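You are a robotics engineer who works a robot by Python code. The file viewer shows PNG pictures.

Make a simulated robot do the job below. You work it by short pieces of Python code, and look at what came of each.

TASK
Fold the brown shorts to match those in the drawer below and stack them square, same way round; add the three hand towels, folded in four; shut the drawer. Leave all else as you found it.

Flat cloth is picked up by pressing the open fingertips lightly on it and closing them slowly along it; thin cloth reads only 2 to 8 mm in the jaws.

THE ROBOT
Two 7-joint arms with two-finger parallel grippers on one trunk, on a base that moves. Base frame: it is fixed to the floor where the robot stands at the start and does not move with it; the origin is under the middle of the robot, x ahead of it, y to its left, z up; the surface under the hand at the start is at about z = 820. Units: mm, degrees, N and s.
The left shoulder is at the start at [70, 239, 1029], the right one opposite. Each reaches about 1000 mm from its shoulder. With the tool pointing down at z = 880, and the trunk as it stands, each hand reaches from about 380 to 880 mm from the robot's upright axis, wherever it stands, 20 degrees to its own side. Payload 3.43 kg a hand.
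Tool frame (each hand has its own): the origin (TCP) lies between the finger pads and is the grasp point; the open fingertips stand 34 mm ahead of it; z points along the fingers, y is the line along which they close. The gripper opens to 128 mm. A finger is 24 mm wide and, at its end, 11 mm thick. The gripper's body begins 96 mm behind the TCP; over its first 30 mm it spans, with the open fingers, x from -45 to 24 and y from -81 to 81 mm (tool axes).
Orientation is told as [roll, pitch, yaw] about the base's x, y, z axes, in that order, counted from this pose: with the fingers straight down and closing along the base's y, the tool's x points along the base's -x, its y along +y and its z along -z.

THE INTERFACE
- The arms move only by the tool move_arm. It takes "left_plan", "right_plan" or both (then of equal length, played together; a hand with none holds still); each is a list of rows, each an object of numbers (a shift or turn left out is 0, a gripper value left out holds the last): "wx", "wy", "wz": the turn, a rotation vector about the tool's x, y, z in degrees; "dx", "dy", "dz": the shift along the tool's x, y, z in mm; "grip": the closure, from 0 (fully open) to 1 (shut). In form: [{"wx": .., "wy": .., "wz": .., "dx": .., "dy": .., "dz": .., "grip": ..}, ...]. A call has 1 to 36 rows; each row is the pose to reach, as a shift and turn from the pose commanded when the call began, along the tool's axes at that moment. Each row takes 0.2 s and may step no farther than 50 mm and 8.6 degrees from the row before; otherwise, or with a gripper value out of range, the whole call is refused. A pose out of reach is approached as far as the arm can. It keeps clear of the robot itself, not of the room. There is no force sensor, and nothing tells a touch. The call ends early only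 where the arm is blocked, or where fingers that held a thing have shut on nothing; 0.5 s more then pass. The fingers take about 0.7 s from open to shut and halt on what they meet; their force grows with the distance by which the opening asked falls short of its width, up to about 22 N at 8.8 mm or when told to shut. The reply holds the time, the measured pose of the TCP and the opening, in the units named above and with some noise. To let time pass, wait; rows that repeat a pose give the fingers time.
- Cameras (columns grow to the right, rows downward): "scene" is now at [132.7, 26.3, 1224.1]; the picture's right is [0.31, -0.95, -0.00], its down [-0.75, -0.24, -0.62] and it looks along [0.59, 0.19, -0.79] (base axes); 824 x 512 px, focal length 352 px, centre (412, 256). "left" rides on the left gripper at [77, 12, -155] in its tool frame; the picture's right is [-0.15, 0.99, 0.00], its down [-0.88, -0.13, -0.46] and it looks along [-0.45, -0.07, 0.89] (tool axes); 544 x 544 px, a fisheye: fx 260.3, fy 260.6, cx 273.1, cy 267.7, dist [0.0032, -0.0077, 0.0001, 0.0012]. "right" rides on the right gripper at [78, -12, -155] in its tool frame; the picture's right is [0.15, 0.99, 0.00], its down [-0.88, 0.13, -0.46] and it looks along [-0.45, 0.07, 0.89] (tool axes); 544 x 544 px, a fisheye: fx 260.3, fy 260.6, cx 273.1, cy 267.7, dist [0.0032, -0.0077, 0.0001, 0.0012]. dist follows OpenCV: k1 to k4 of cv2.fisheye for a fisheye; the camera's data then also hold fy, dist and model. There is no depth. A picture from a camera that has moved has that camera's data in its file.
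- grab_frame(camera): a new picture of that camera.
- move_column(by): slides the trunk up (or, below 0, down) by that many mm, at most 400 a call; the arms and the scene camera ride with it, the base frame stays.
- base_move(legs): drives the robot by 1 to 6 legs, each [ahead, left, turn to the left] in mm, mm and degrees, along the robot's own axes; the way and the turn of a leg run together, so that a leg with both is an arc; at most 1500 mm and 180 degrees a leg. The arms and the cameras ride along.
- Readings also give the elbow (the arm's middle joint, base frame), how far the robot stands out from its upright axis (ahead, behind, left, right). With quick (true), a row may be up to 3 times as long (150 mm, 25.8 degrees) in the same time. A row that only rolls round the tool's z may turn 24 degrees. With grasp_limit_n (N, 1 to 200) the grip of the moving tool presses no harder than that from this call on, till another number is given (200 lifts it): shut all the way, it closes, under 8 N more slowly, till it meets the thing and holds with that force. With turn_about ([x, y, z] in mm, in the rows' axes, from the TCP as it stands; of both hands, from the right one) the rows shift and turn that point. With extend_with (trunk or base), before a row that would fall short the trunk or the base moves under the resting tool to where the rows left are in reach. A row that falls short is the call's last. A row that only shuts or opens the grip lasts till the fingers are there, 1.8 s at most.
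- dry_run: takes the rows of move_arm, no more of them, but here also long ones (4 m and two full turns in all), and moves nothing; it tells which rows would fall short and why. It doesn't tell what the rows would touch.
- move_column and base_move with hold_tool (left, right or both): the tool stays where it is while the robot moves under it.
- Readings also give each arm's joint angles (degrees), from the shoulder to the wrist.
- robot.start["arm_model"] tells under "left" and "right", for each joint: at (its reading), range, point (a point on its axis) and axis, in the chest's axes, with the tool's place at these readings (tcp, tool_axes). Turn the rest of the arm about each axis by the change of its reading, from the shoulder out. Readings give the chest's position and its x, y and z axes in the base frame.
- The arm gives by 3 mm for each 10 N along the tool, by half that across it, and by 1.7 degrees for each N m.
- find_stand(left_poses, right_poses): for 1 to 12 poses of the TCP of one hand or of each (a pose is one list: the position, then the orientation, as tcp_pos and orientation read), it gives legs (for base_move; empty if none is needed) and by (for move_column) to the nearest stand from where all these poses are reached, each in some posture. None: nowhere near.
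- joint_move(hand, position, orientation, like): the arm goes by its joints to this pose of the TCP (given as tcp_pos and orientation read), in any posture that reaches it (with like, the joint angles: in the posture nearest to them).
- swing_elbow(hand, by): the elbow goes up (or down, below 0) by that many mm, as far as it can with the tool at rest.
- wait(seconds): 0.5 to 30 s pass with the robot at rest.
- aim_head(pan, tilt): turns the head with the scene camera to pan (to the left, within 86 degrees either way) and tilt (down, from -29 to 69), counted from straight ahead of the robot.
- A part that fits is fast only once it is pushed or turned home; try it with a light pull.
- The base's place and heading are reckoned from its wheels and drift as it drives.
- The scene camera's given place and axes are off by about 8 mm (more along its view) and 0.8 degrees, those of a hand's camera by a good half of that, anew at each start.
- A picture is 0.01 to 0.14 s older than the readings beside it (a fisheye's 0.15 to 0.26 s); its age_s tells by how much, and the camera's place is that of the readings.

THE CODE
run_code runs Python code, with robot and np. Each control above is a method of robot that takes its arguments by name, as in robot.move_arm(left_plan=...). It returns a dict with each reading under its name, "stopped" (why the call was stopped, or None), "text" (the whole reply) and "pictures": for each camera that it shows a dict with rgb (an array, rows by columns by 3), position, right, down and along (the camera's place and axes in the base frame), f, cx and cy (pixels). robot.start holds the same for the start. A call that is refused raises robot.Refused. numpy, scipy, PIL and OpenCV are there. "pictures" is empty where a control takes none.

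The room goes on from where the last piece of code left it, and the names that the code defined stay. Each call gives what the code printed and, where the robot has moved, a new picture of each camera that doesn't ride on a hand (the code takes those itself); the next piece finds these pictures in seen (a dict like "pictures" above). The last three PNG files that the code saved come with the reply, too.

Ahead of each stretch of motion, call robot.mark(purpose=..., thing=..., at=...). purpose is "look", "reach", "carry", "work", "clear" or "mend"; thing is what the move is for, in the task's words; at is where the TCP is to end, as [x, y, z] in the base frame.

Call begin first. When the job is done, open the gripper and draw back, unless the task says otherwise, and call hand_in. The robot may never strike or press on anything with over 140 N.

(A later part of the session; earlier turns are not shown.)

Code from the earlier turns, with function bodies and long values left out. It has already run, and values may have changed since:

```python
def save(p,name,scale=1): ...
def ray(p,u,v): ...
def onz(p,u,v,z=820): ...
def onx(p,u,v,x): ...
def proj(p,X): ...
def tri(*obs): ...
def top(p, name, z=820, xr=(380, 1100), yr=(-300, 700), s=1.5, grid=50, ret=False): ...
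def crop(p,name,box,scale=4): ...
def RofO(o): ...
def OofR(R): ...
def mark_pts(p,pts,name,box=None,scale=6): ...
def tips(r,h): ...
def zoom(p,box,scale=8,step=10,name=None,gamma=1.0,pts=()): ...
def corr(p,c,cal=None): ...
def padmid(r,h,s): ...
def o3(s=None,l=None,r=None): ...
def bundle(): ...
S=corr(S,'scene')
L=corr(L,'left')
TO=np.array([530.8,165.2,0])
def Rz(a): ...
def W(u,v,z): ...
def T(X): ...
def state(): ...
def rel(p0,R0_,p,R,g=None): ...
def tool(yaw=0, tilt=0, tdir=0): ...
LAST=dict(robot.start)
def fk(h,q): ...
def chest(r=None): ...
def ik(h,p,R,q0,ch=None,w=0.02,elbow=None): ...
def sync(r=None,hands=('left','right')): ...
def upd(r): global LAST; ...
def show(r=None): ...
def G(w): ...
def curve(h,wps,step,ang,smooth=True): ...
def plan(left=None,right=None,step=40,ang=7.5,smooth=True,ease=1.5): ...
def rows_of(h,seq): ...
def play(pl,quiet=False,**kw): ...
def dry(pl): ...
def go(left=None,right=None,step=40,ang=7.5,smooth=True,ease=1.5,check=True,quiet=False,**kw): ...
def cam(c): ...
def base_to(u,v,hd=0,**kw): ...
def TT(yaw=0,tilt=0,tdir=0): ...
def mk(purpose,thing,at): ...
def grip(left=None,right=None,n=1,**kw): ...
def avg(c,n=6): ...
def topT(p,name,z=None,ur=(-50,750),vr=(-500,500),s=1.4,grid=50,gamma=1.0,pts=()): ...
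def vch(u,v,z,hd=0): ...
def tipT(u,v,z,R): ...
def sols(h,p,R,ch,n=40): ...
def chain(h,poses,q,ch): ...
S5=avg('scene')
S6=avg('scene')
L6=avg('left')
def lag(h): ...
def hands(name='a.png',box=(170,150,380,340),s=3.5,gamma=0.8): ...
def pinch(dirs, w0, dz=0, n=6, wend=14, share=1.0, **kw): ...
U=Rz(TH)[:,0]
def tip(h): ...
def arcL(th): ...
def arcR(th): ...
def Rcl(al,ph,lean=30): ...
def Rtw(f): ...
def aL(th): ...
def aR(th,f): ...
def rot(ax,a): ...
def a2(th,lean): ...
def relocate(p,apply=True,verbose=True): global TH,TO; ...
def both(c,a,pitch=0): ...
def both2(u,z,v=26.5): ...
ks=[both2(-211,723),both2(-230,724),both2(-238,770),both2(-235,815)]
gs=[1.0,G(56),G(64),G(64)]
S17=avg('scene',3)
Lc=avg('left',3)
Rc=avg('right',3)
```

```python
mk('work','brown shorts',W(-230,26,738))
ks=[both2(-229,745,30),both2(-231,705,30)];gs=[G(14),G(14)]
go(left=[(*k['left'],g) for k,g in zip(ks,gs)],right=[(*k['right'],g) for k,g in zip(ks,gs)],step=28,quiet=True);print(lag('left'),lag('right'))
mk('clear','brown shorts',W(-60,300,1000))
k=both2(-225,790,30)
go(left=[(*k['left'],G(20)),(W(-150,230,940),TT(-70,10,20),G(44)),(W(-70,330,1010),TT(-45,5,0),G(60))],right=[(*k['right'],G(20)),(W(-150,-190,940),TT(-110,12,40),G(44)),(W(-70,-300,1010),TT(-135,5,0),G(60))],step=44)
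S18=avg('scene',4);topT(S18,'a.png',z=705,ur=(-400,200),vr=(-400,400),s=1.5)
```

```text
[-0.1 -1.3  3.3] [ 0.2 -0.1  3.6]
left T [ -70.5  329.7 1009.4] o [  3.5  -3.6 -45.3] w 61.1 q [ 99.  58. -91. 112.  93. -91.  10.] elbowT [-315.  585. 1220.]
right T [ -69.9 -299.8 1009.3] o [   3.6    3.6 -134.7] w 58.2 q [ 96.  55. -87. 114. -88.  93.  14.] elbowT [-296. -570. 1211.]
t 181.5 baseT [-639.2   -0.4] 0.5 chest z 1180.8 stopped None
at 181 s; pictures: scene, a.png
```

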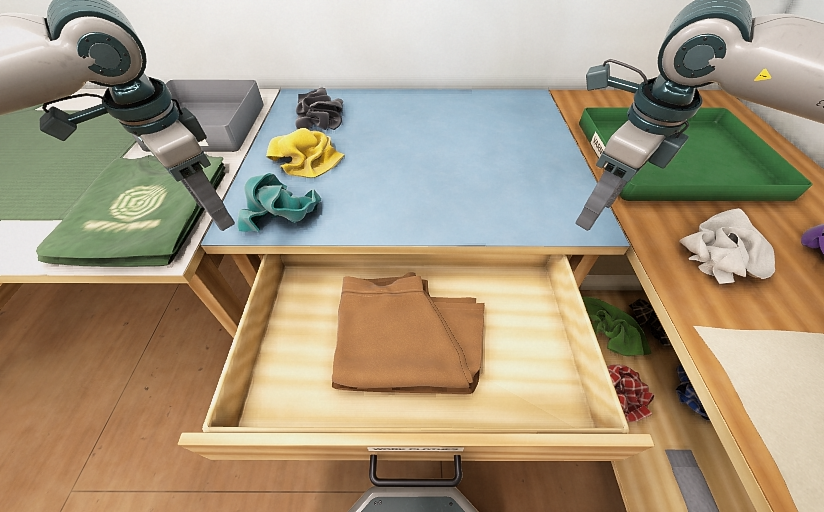

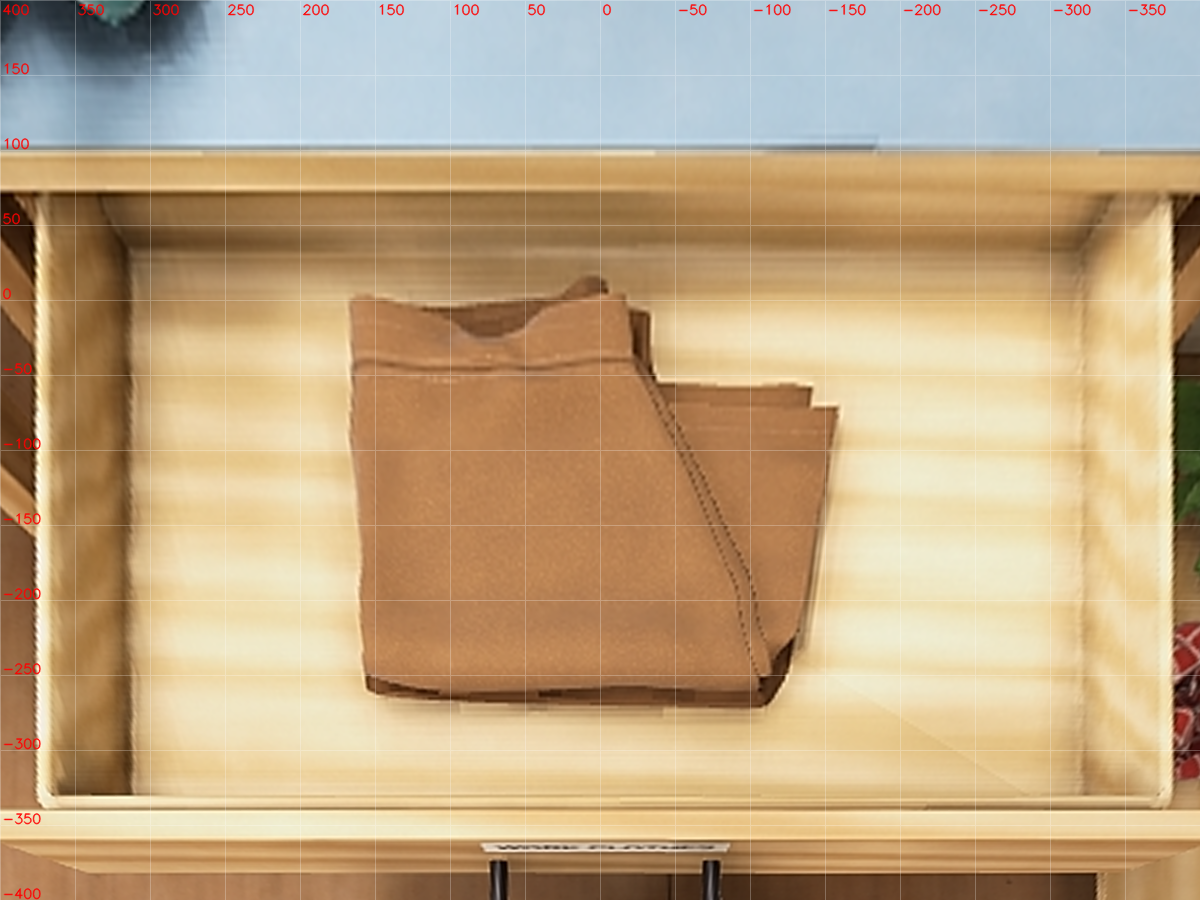

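```python
mk('reach','teal hand towel',W(110,380,1010))
base_to(-455,50,0)
S19=avg('scene',6);relocate(S19);L19=avg('left',5);R19=avg('right',5)
zoom(S19,(170,100,400,320),5.5,10,'a.png',gamma=.75);zoom(L19,(100,100,450,400),3.6,20,'b.png',gamma=.75);zoom(R19,(100,0,450,300),3.6,20,'c.png',gamma=.75)
```

```text
left T [ 111.8  376.2 1010. ] o [  3.5  -3.6 -45.6] w 61.1 q [ 99.  58. -91. 112.  93. -91.  10.] elbowT [-130.  634. 1220.]
right T [ 108.9 -252.6 1009.6] o [   3.6    3.6 -135. ] w 58.2 q [ 96.  55. -87. 114. -88.  93.  14.] elbowT [-118. -521. 1211.]
t 183.9 baseT [-461.2   51.9] -0.2 chest z 1180.8 stopped None
table shift [-1.6 -1.4 -0.   0.1  0.1] {'f': 43, 'l': 33, 'r': 25, 'b': 41} med 0.4
at 184 s; pictures: scene, a.png, b.png, c.png
```

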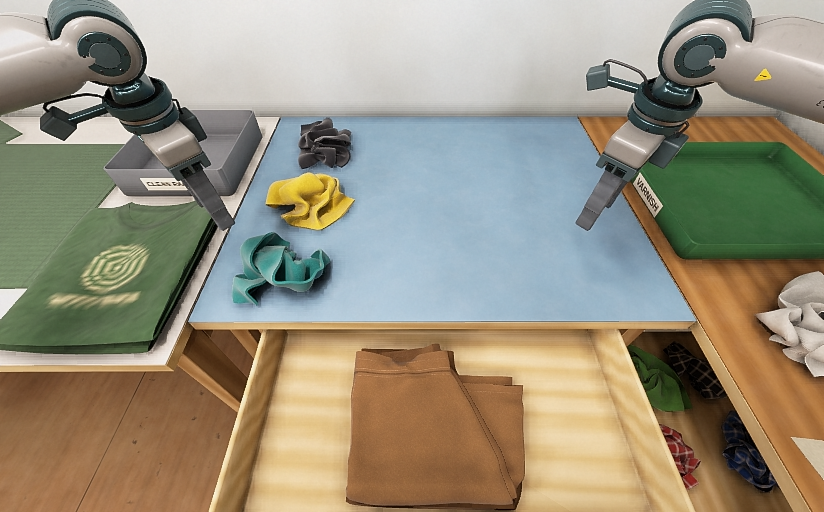

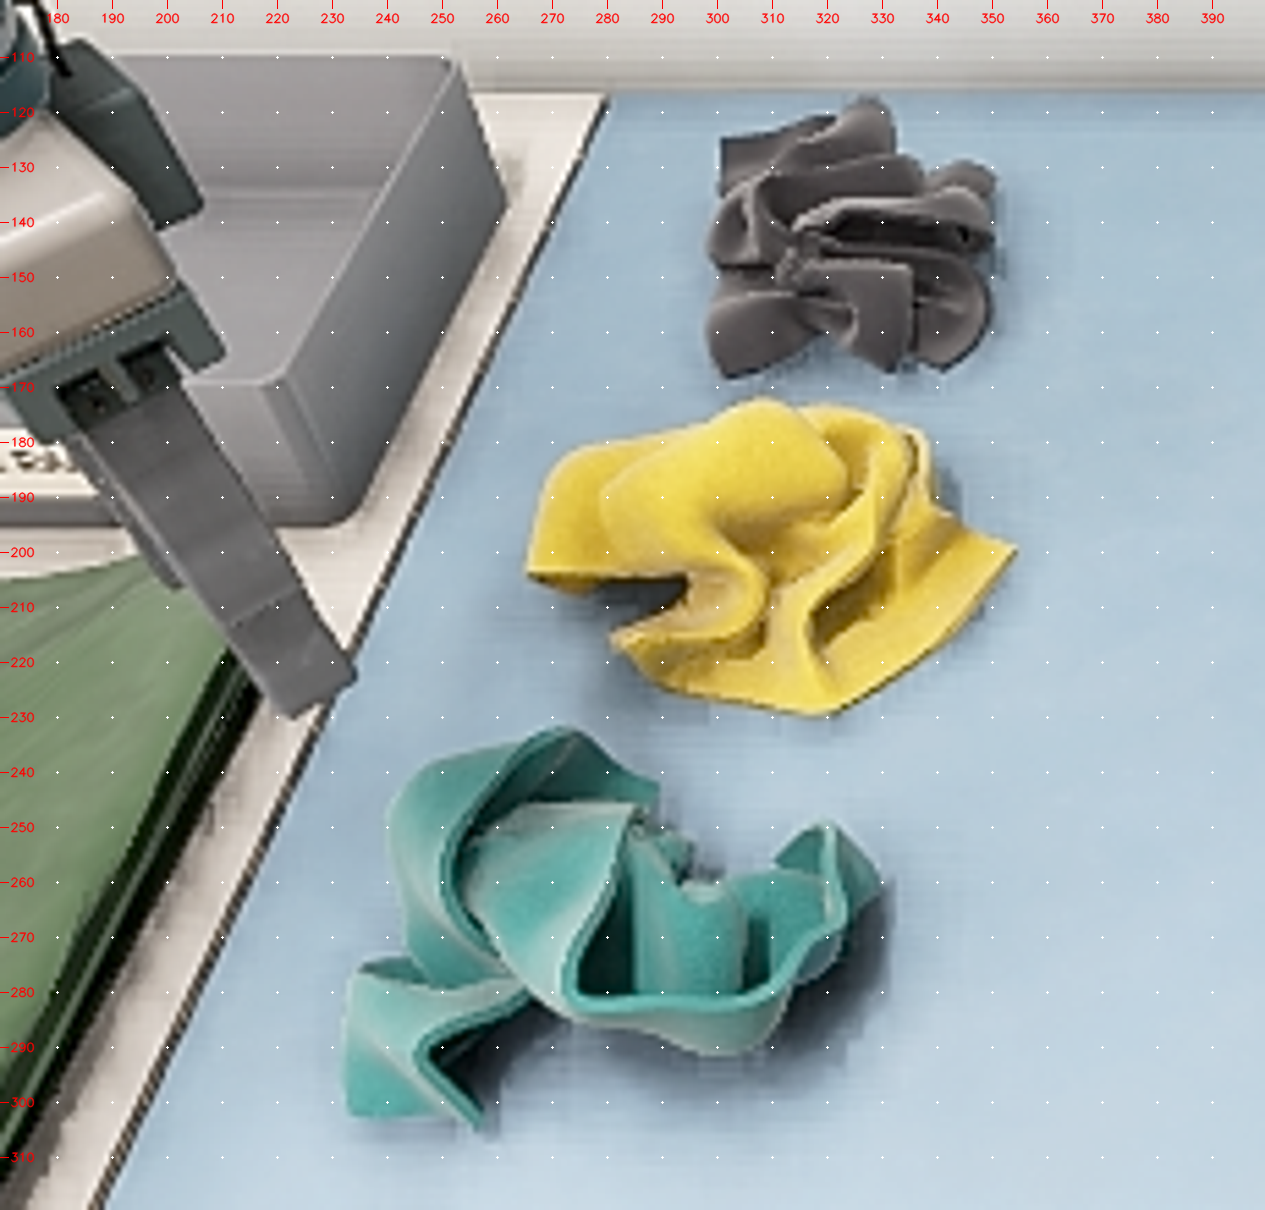

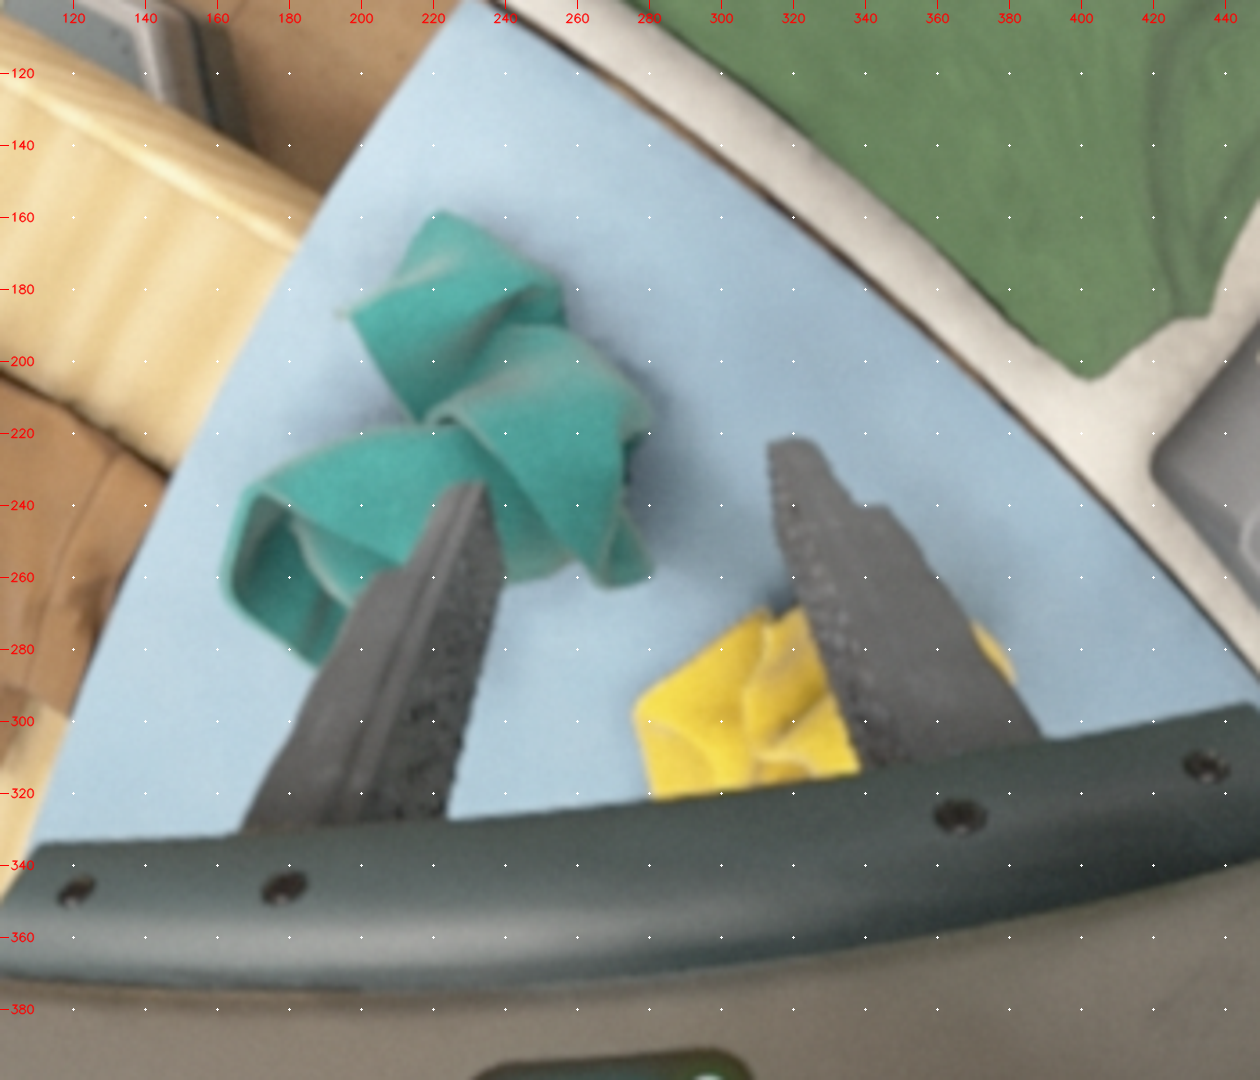

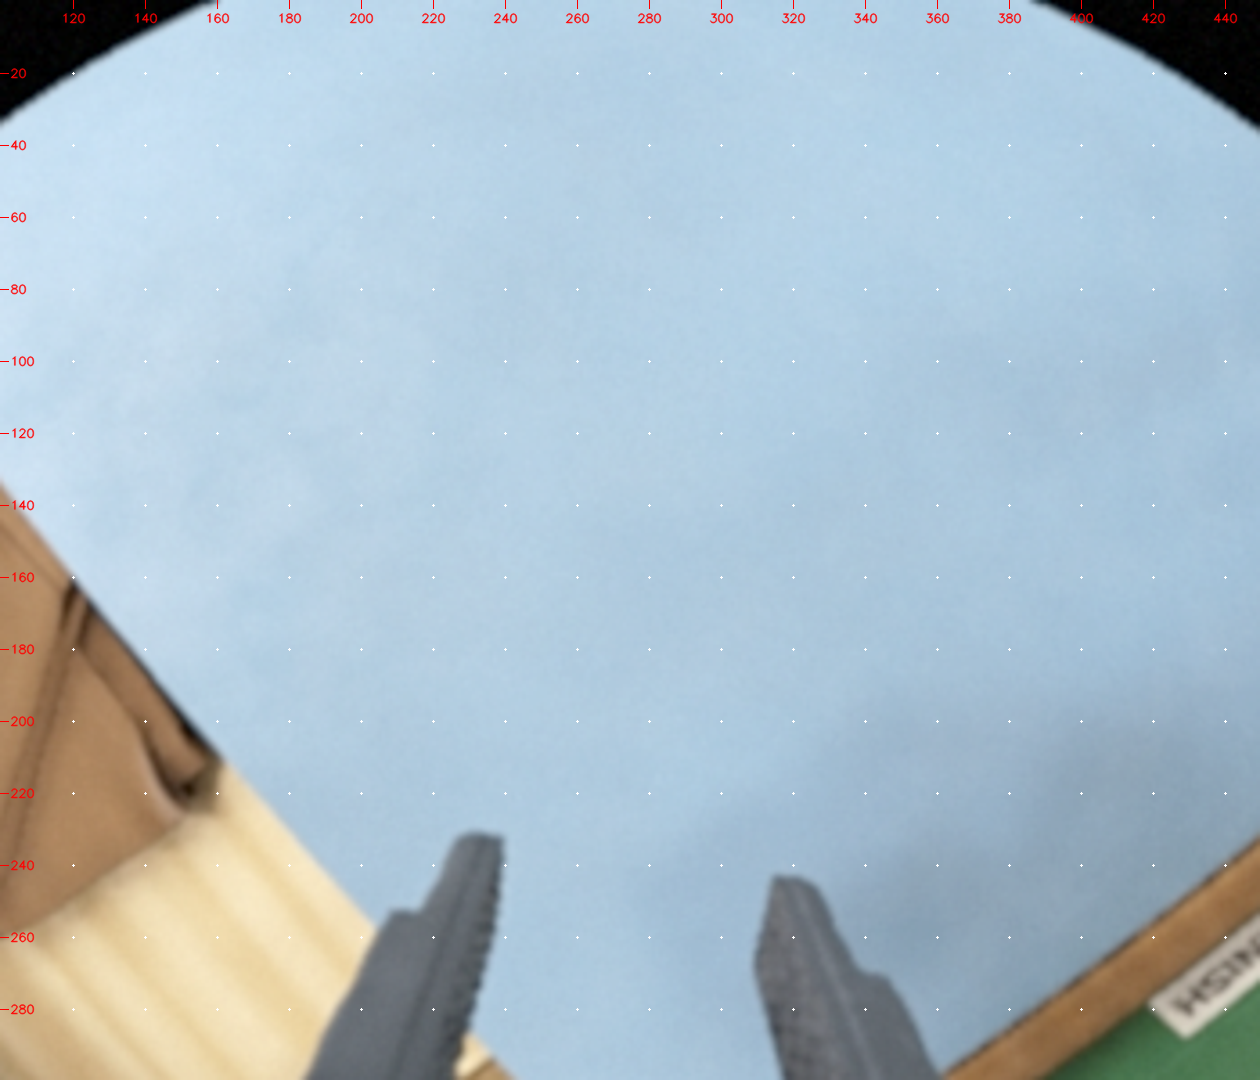

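```python
zoom(S5,(55,350,230,495),7,10,'a.png',gamma=.65);zoom(L,(215,175,395,325),7,10,'b.png',gamma=.7);zoom(S,(195,90,320,180),10,10,'c.png',gamma=.65)
```

```text
at 184 s; pictures: a.png, b.png, c.png
```

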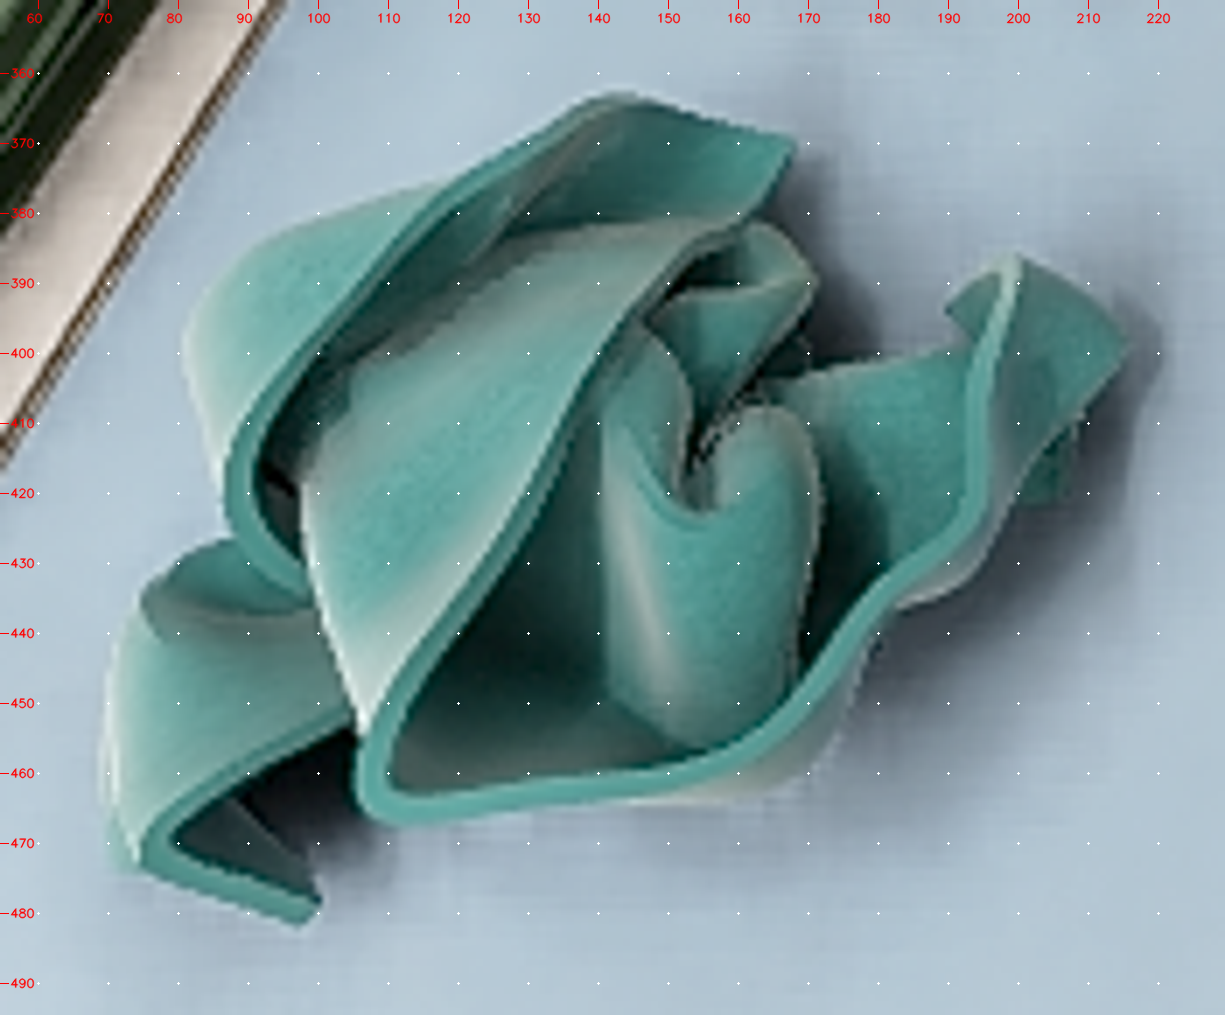

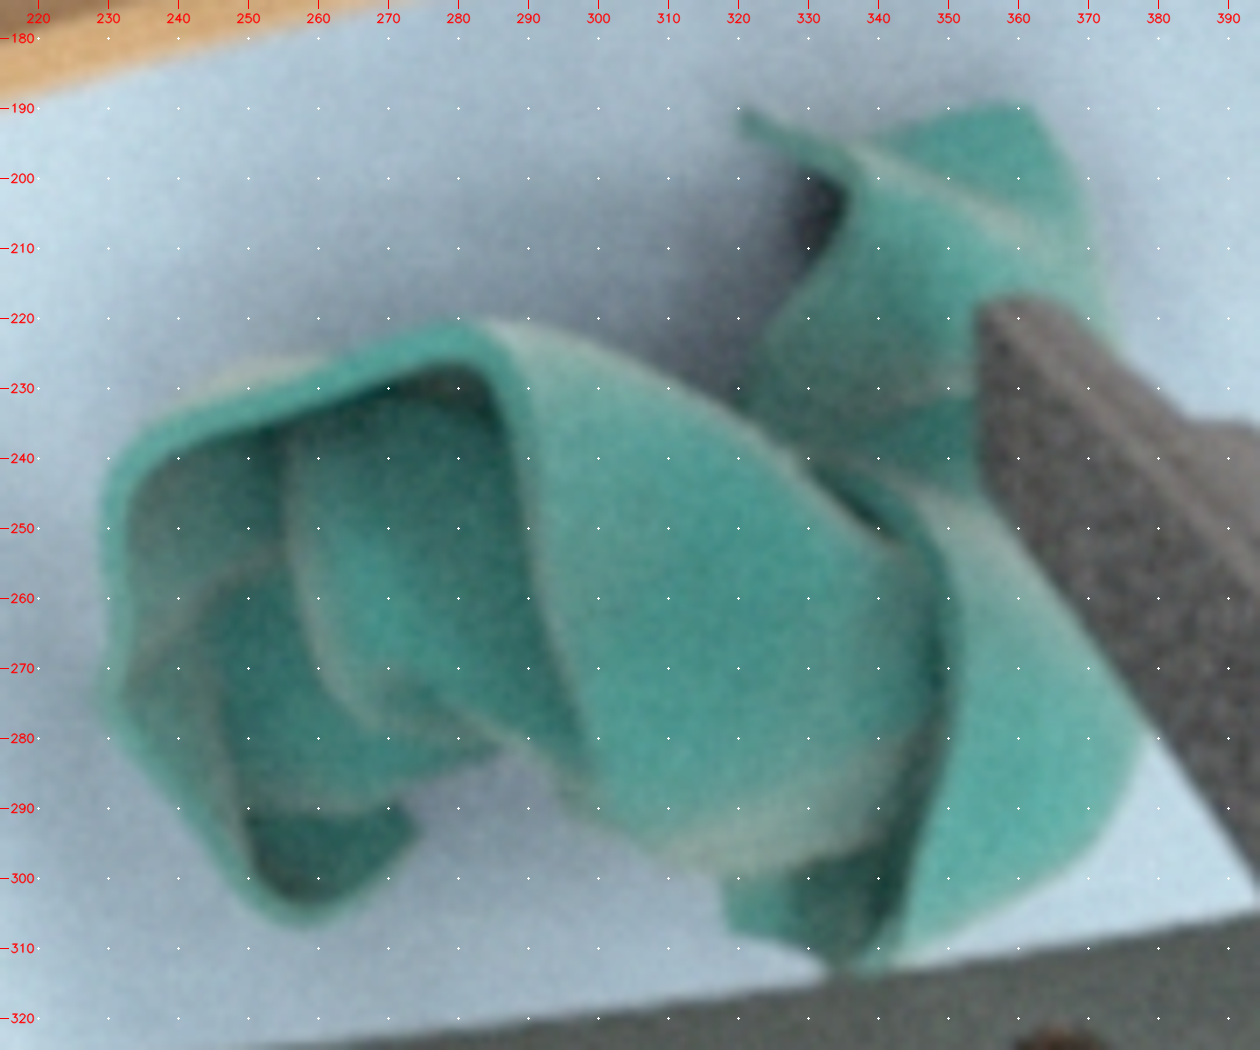

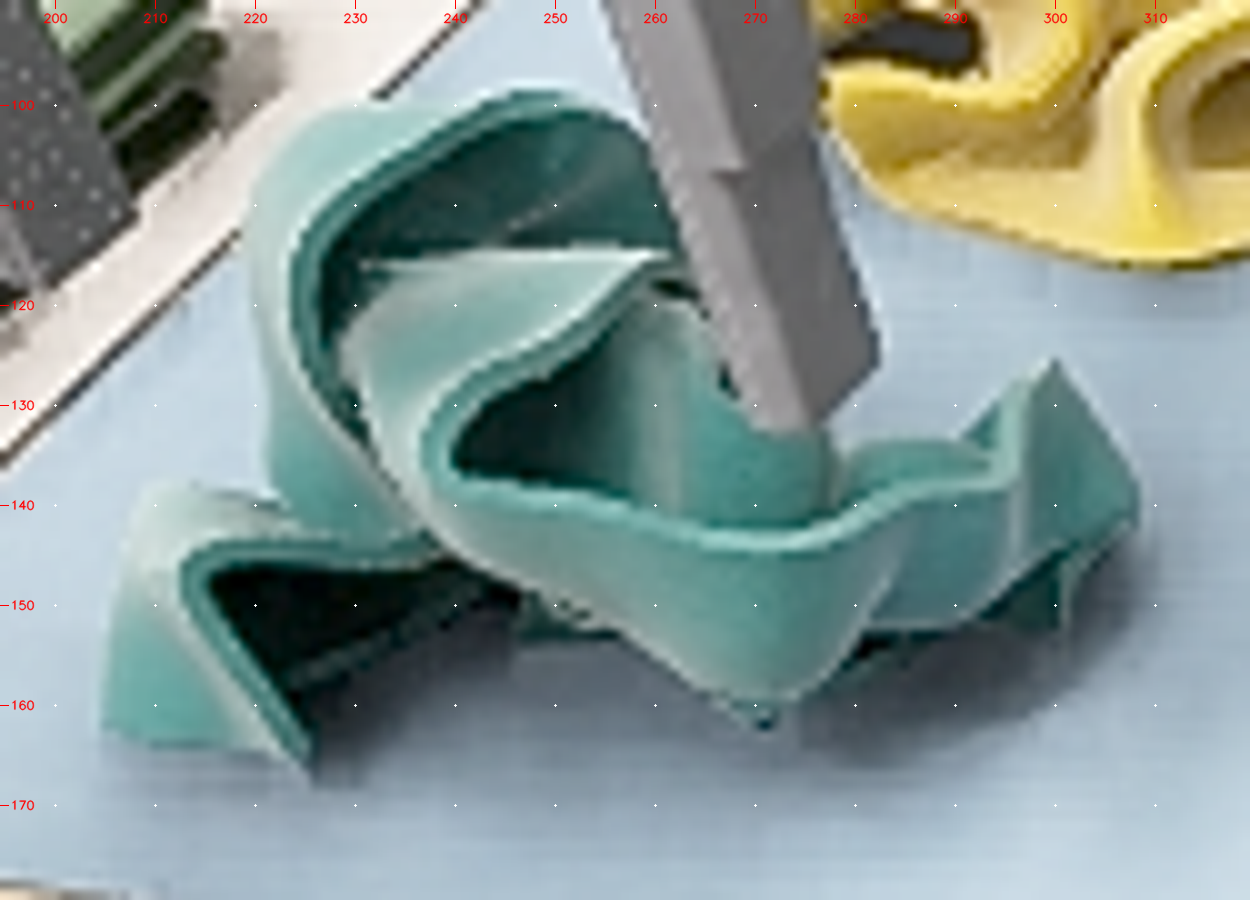

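```python
def rereg(p,x):
    # bring a picture whose table lay shifted by x into the present frame
    q={k:v for k,v in p.items() if k!='raw'};O2=W(x[0],x[1],0);Rm=Rz(-x[2])
    q['position']=TO+Rm@(np.array(p['position'])-O2)
    for k in('right','down','along'): q[k]=Rm@np.array(p[k])
    return q
x5=relocate(S5,False);x0=relocate(S,False)
S5r=rereg(S5,x5);Sr=rereg(S,x0);Lr=rereg(L,x0);L6r=rereg(L6,relocate(S6,False));S6r=rereg(S6,relocate(S6,False))
for n,o in[('A',[(S5r,99,480),(Lr,321,190.5),(S19,257,304.3),(L19,193.5,186.5)]),
 ('A apex',[(S5r,76,471),(Lr,336,198),(S19,246,291),(Sr,213.5,146)]),
 ('A other edge',[(Lr,359,189),(S19,233,301.5),(L19,222,158),(Sr,205,163)]),
 ('B',[(S5r,168,370.5),(Lr,318,307),(S19,289.5,242),(L19,281,258)]),
 ('B apex',[(S5r,143,364),(Lr,338,313),(S19,272,232.5),(L19,268,262)]),
 ('C',[(S5r,189.5,393.5),(Lr,274,293),(S19,310.5,256.5)]),
 ('C apex',[(S5r,200,386.5),(Lr,258,305),(S19,320,249.3),(Sr,300,126)]),
 ('C right',[(S5r,215.5,399),(S19,329.5,260),(Sr,308.5,140)]),
 ('rim mid',[(S5r,109,464),(Lr,283,223),(S19,274,280),(L19,171,236)])]:
    Y,e=tri(*o);print(n,T(Y),e)
```

```text
table shift [-5.3  1.7  0.4  0.4  0. ] {'f': 0, 'l': 32, 'r': 33, 'b': 43} med 0.38
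table shift [-9.1  7.4  0.5 -0.9 -1.9] {'f': 40, 'l': 23, 'r': 15, 'b': 38} med 0.5
table shift [-5.7  1.8  0.3  0.4 -0. ] {'f': 0, 'l': 31, 'r': 33, 'b': 41} med 0.41
table shift [-5.7  1.8  0.3  0.4 -0. ] {'f': 0, 'l': 31, 'r': 33, 'b': 41} med 0.41
A [ 28.9 334.7 832.5] [2.0, 2.1, 1.4, 0.2]
A apex [ 33.2 342.1 868.3] [1.2, 1.0, 0.5, 1.7]
A other edge [ 39.7 383.1 822.5] [3.0, 1.6, 1.1, 0.8]
B [182.1 310.8 828.7] [5.9, 3.7, 1.9, 5.7]
B apex [160.8 322.  879.3] [6.9, 5.3, 3.5, 5.1]
C [137.8 256.6 837.9] [1.4, 2.0, 2.1]
C apex [143.  235.2 852.9] [1.8, 1.6, 1.6, 2.1]
C right [129.3 215.9 835.6] [0.9, 0.4, 0.9]
rim mid [ 38.6 288.4 891.4] [2.7, 1.6, 1.3, 0.9]
at 184 s; pictures: none, as the robot has not moved
```

```python
RL=TT(-90)
mk('reach','teal hand towel',tipT(39,348,826,RL))
go(left=[(tipT(42,350,915,RL),TT(-88),G(42)),(tipT(39,348,885,RL),RL,G(42))],step=35,quiet=True)
Lc=avg('left',3);zoom(Lc,(170,130,400,340),5,20,'a.png',gamma=.75,pts=[W(28.9,334.7,832.5),W(33.2,342.1,868.3),W(39.7,383.1,822.5)])
```

```text
at 186 s; pictures: scene, a.png
```

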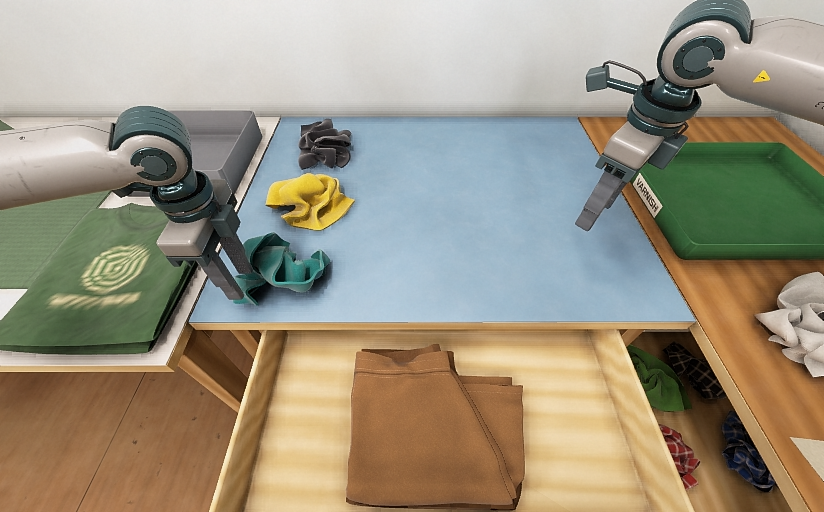

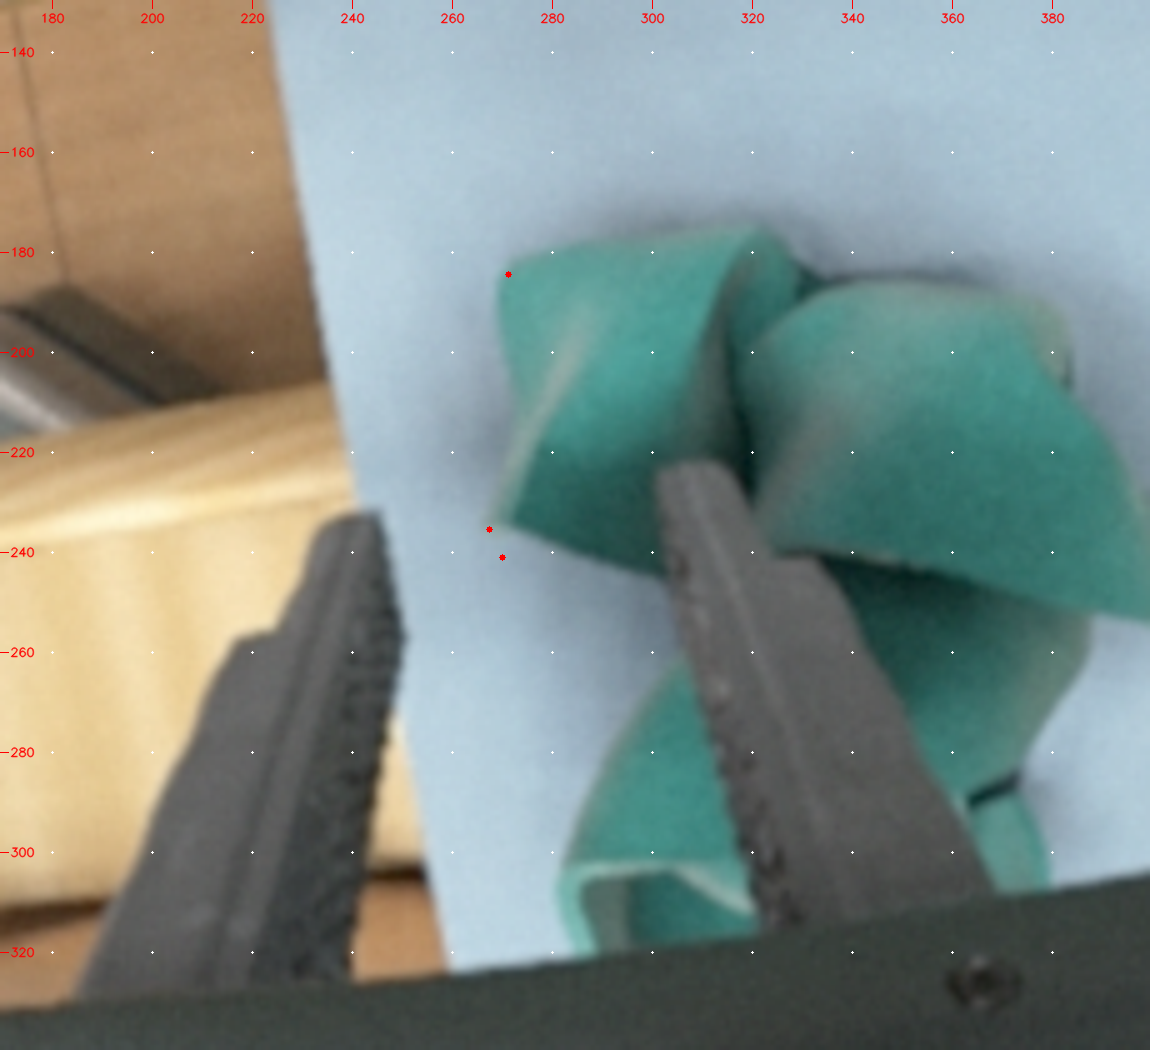

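```python
go(left=[(tipT(37,348,827,RL),)],step=20,quiet=True);print(lag('left'))
pinch({'left':U},42,n=3,share=0.3);print(LAST['left_grip_width'])
Lc=cam('left');zoom(Lc,(170,130,400,340),4,20,'a.png',gamma=.75)
assert LAST['left_grip_width']>2
R1_=TT(-90,25,-90);R2_=TT(-90,70,-90)
mk('work','teal hand towel',tipT(190,130,1230,R2_))
go(left=[(tipT(50,335,920,RL),RL),(tipT(90,270,1080,R1_),R1_),(tipT(190,130,1230,R2_),R2_)],step=38,ease=3)
S20=avg('scene',4);zoom(S20,(260,0,500,260),4.5,10,'b.png',gamma=.75);R20=avg('right',3);save(R20,'c.png',2)
```

```text
[ 0.3 -0.2 -0.1]
4.9
left T [ 190.6  162.1 1241.5] o [ -0.1 -69.9 -90. ] w 4.4 q [ 88.  45. -65.  89. 138. -63. -48.] elbowT [ -60.  573. 1190.]
right T [ 111.2 -251.5 1009.1] o [   3.6    3.6 -135. ] w 58.2 q [ 96.  55. -88. 114. -89.  92.  14.] elbowT [-116. -521. 1213.]
t 193.7 baseT [-459.7   52.9] -0.2 chest z 1184.8 stopped None
at 197 s; pictures: scene, a.png, b.png, c.png
```

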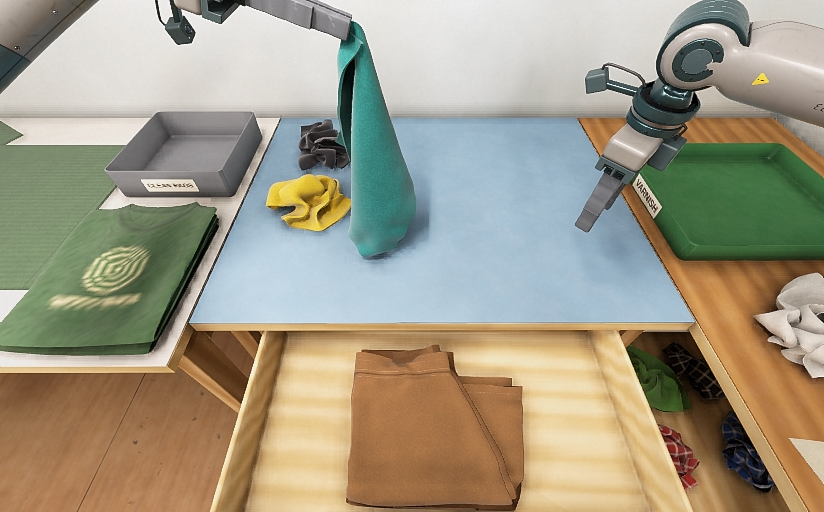

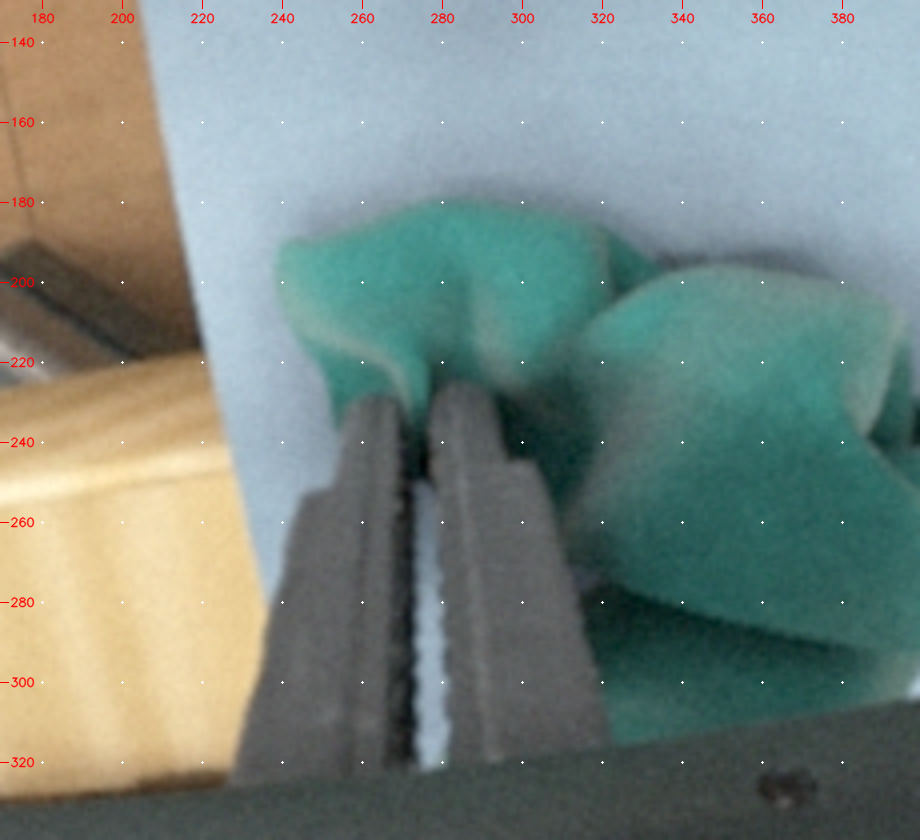

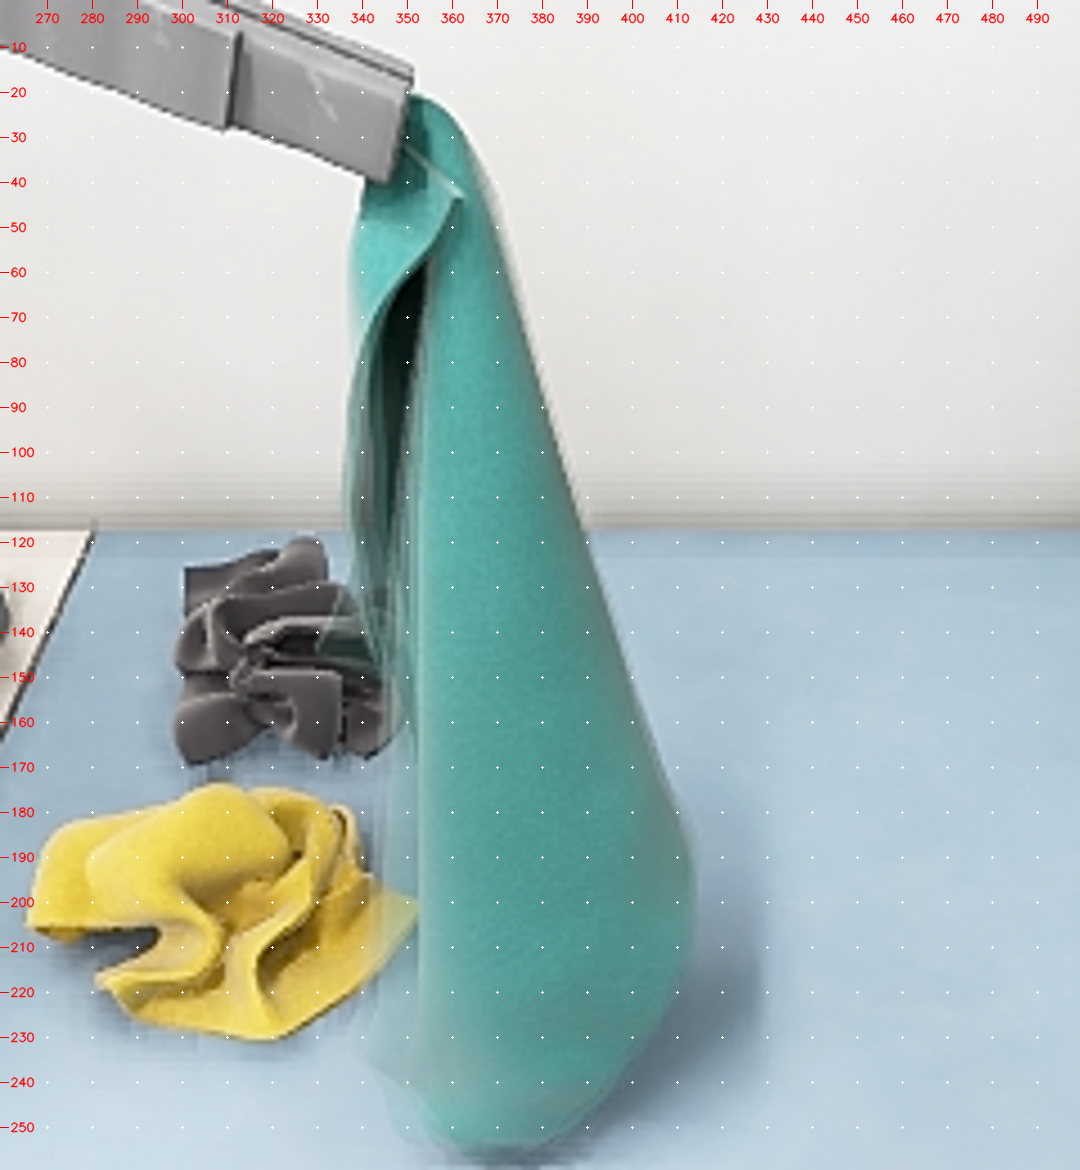

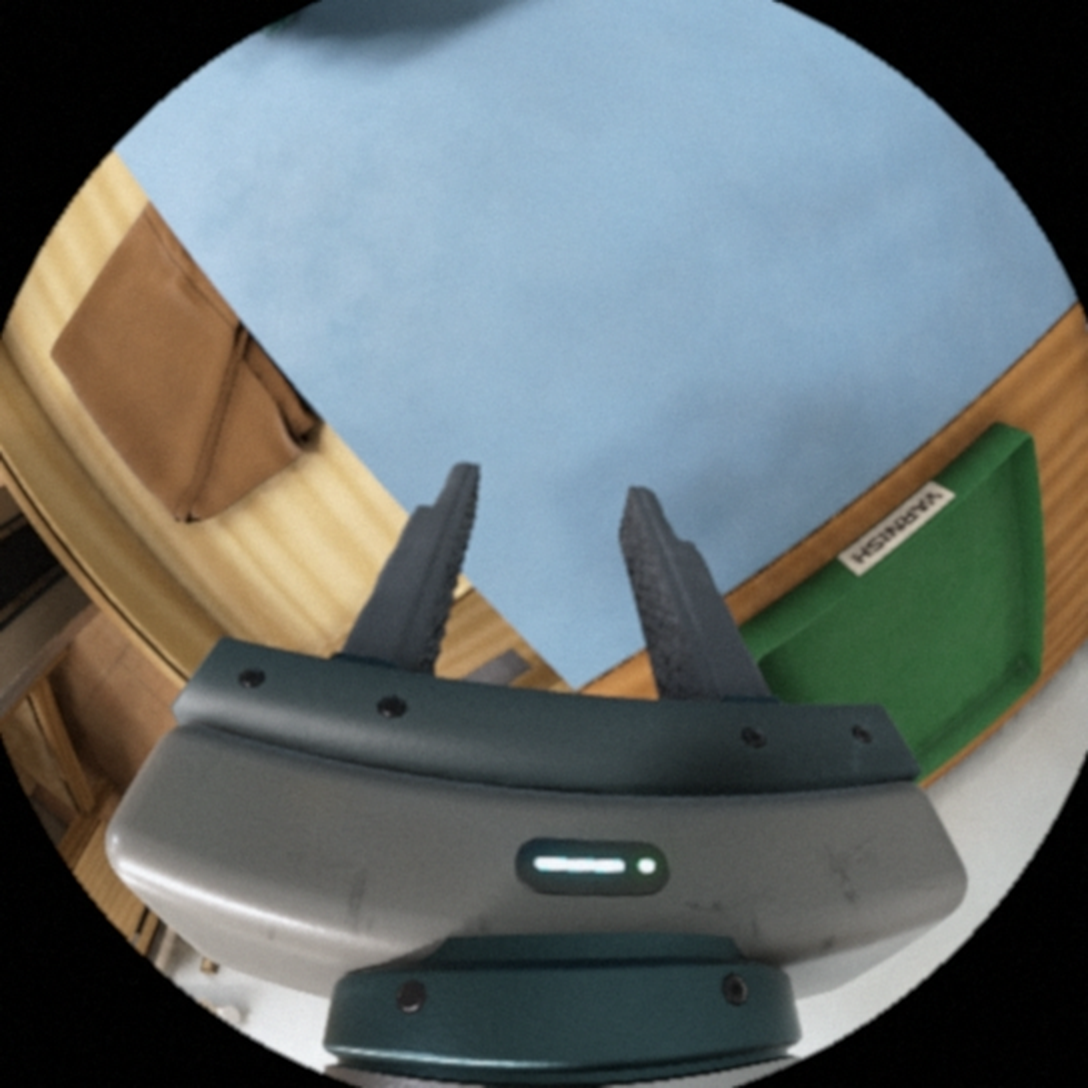

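```python
S20=avg('scene',2);zoom(S20,(300,0,460,280),4.2,10,'b.png',gamma=.7);L20=avg('left',2);zoom(L20,(100,0,450,350),3.3,20,'a.png',gamma=.7)
```

```text
at 202 s; pictures: b.png, a.png
```

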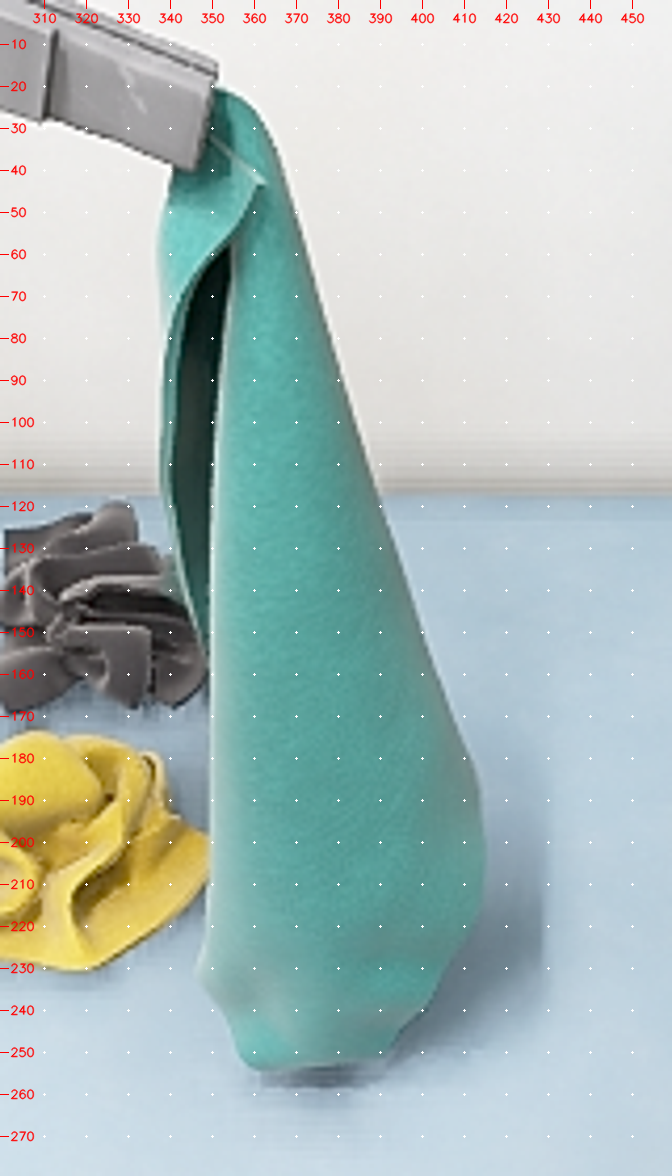

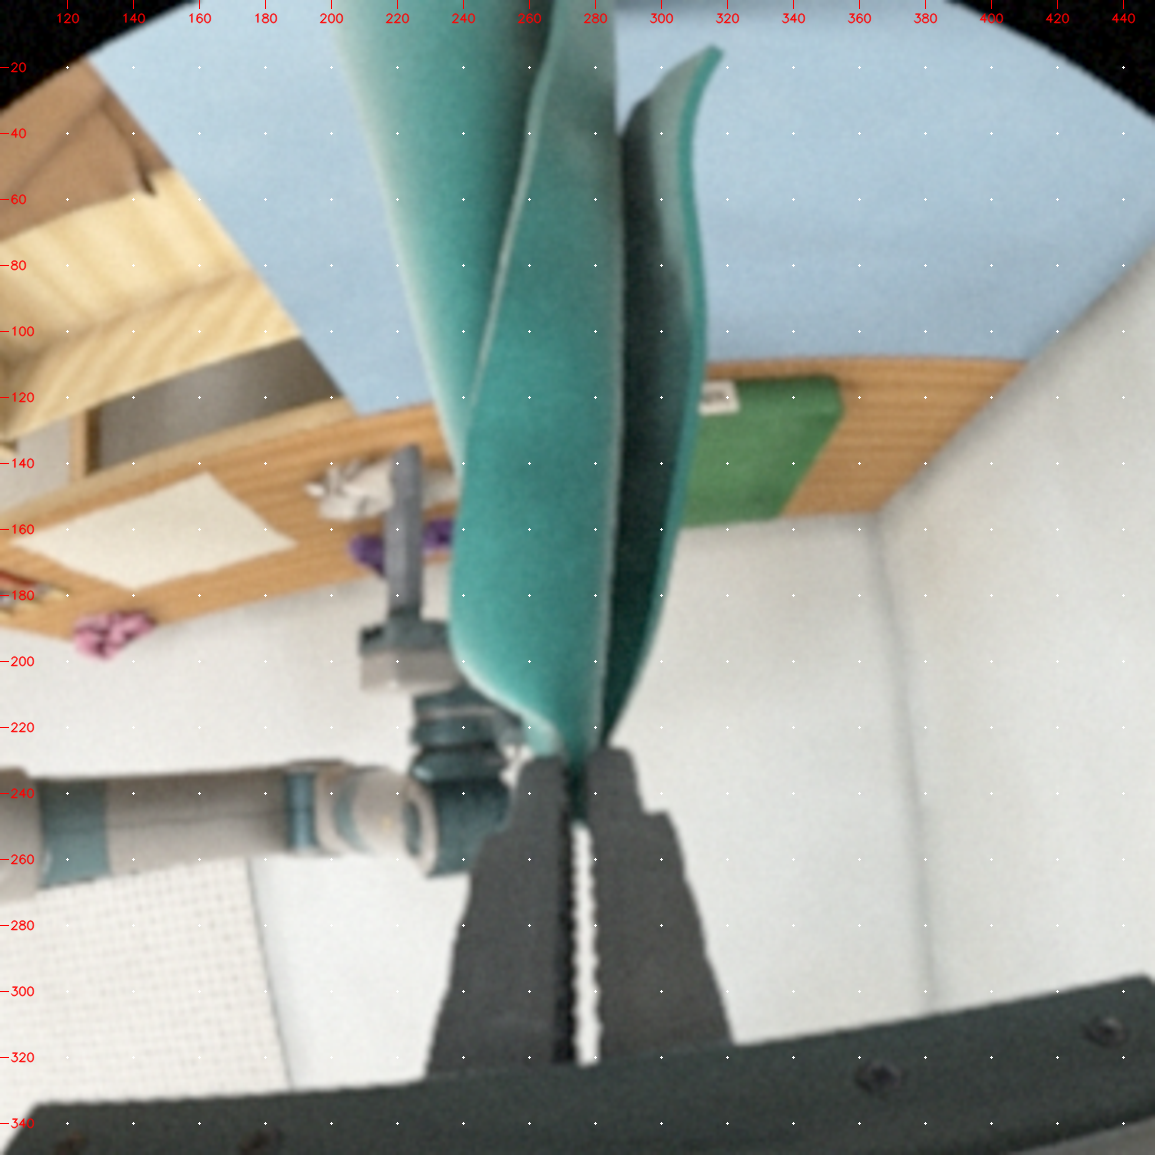

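```python
o,d=ray(L20,317,14);tp=W(*tip('left'))
for t in range(200,420,20):
    Y=o+t*d;print(t,T(Y),round(np.linalg.norm(Y-tp)),proj(S20,Y))
print('bottom',T(onz(S20,372,254,822)))
```

```text
200 [ 241.2  204.5 1080.6] 175 [319.8 116.9]
220 [ 245.4  191.4 1066. ] 184 [329.5 123.7]
240 [ 249.5  178.3 1051.5] 194 [338.9 130.1]
260 [ 253.6  165.3 1036.9] 206 [347.8 136.3]
280 [ 257.8  152.2 1022.3] 220 [356.3 142.2]
300 [ 261.9  139.1 1007.8] 234 [364.5 147.9]
320 [266.  126.1 993.2] 249 [372.4 153.3]
340 [270.2 113.  978.6] 264 [379.9 158.6]
360 [274.3  99.9 964.1] 281 [387.1 163.6]
380 [278.4  86.9 949.5] 297 [394.1 168.4]
400 [282.6  73.8 934.9] 314 [400.7 173. ]
bottom [159.3 134.5 822. ]
at 202 s; pictures: none, as the robot has not moved
```

```python
def Rdir(head,tilt,camup=True):
    # fingers toward heading 'head' (table frame), 'tilt' from straight down, jaws closing horizontally
    return TT(head+(180 if camup else 0),tilt,head)
La=TT(-40,55,-40);Lb=TT(10,40,10);Lc_=TT(60,30,60)
Rp=Rdir(65,72)
lw=[(tipT(190,115,1232,La),La),(tipT(185,90,1232,Lb),Lb),(tipT(175,60,1230,Lc_),Lc_)]
rw=[(W(80,-210,1010),TT(-130,25,55),G(58)),(W(55,-150,1010),TT(-122,50,62),G(56)),(tipT(55,-45,1005,Rp),Rp,G(54))]
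pl=plan(left=lw,right=rw,step=35,ang=7,ease=3);ok=dry(pl);print(ok,len(pl['left']))
if ok:
    mk('reach','teal hand towel',tipT(105,90,980,Rp))
    play(pl);upd(robot.wait(seconds=2))
    S20=avg('scene',1);zoom(S20,(300,0,520,300),4,10,'b.png',gamma=.7);R20=avg('right',2);zoom(R20,(100,30,450,380),3.3,20,'a.png',gamma=.7)
```

```text
True 26
left T [ 166.9   46.3 1259.3] o [  0.  -30.3  59.8] w 4.2 q [ 133.   -3. -111.   71.  112. -103.  122.] elbowT [ -64.  240. 1463.]
right T [  41.7  -74.7 1015. ] o [  -0.9   72.  -115.8] w 55.4 q [  65.   69.  -78.  137. -113.   17.    8.] elbowT [-215. -575. 1108.]
t 208.3 baseT [-459.7   52.9] -0.3 chest z 1181.0 stopped None
at 213 s; pictures: scene, b.png, a.png
```

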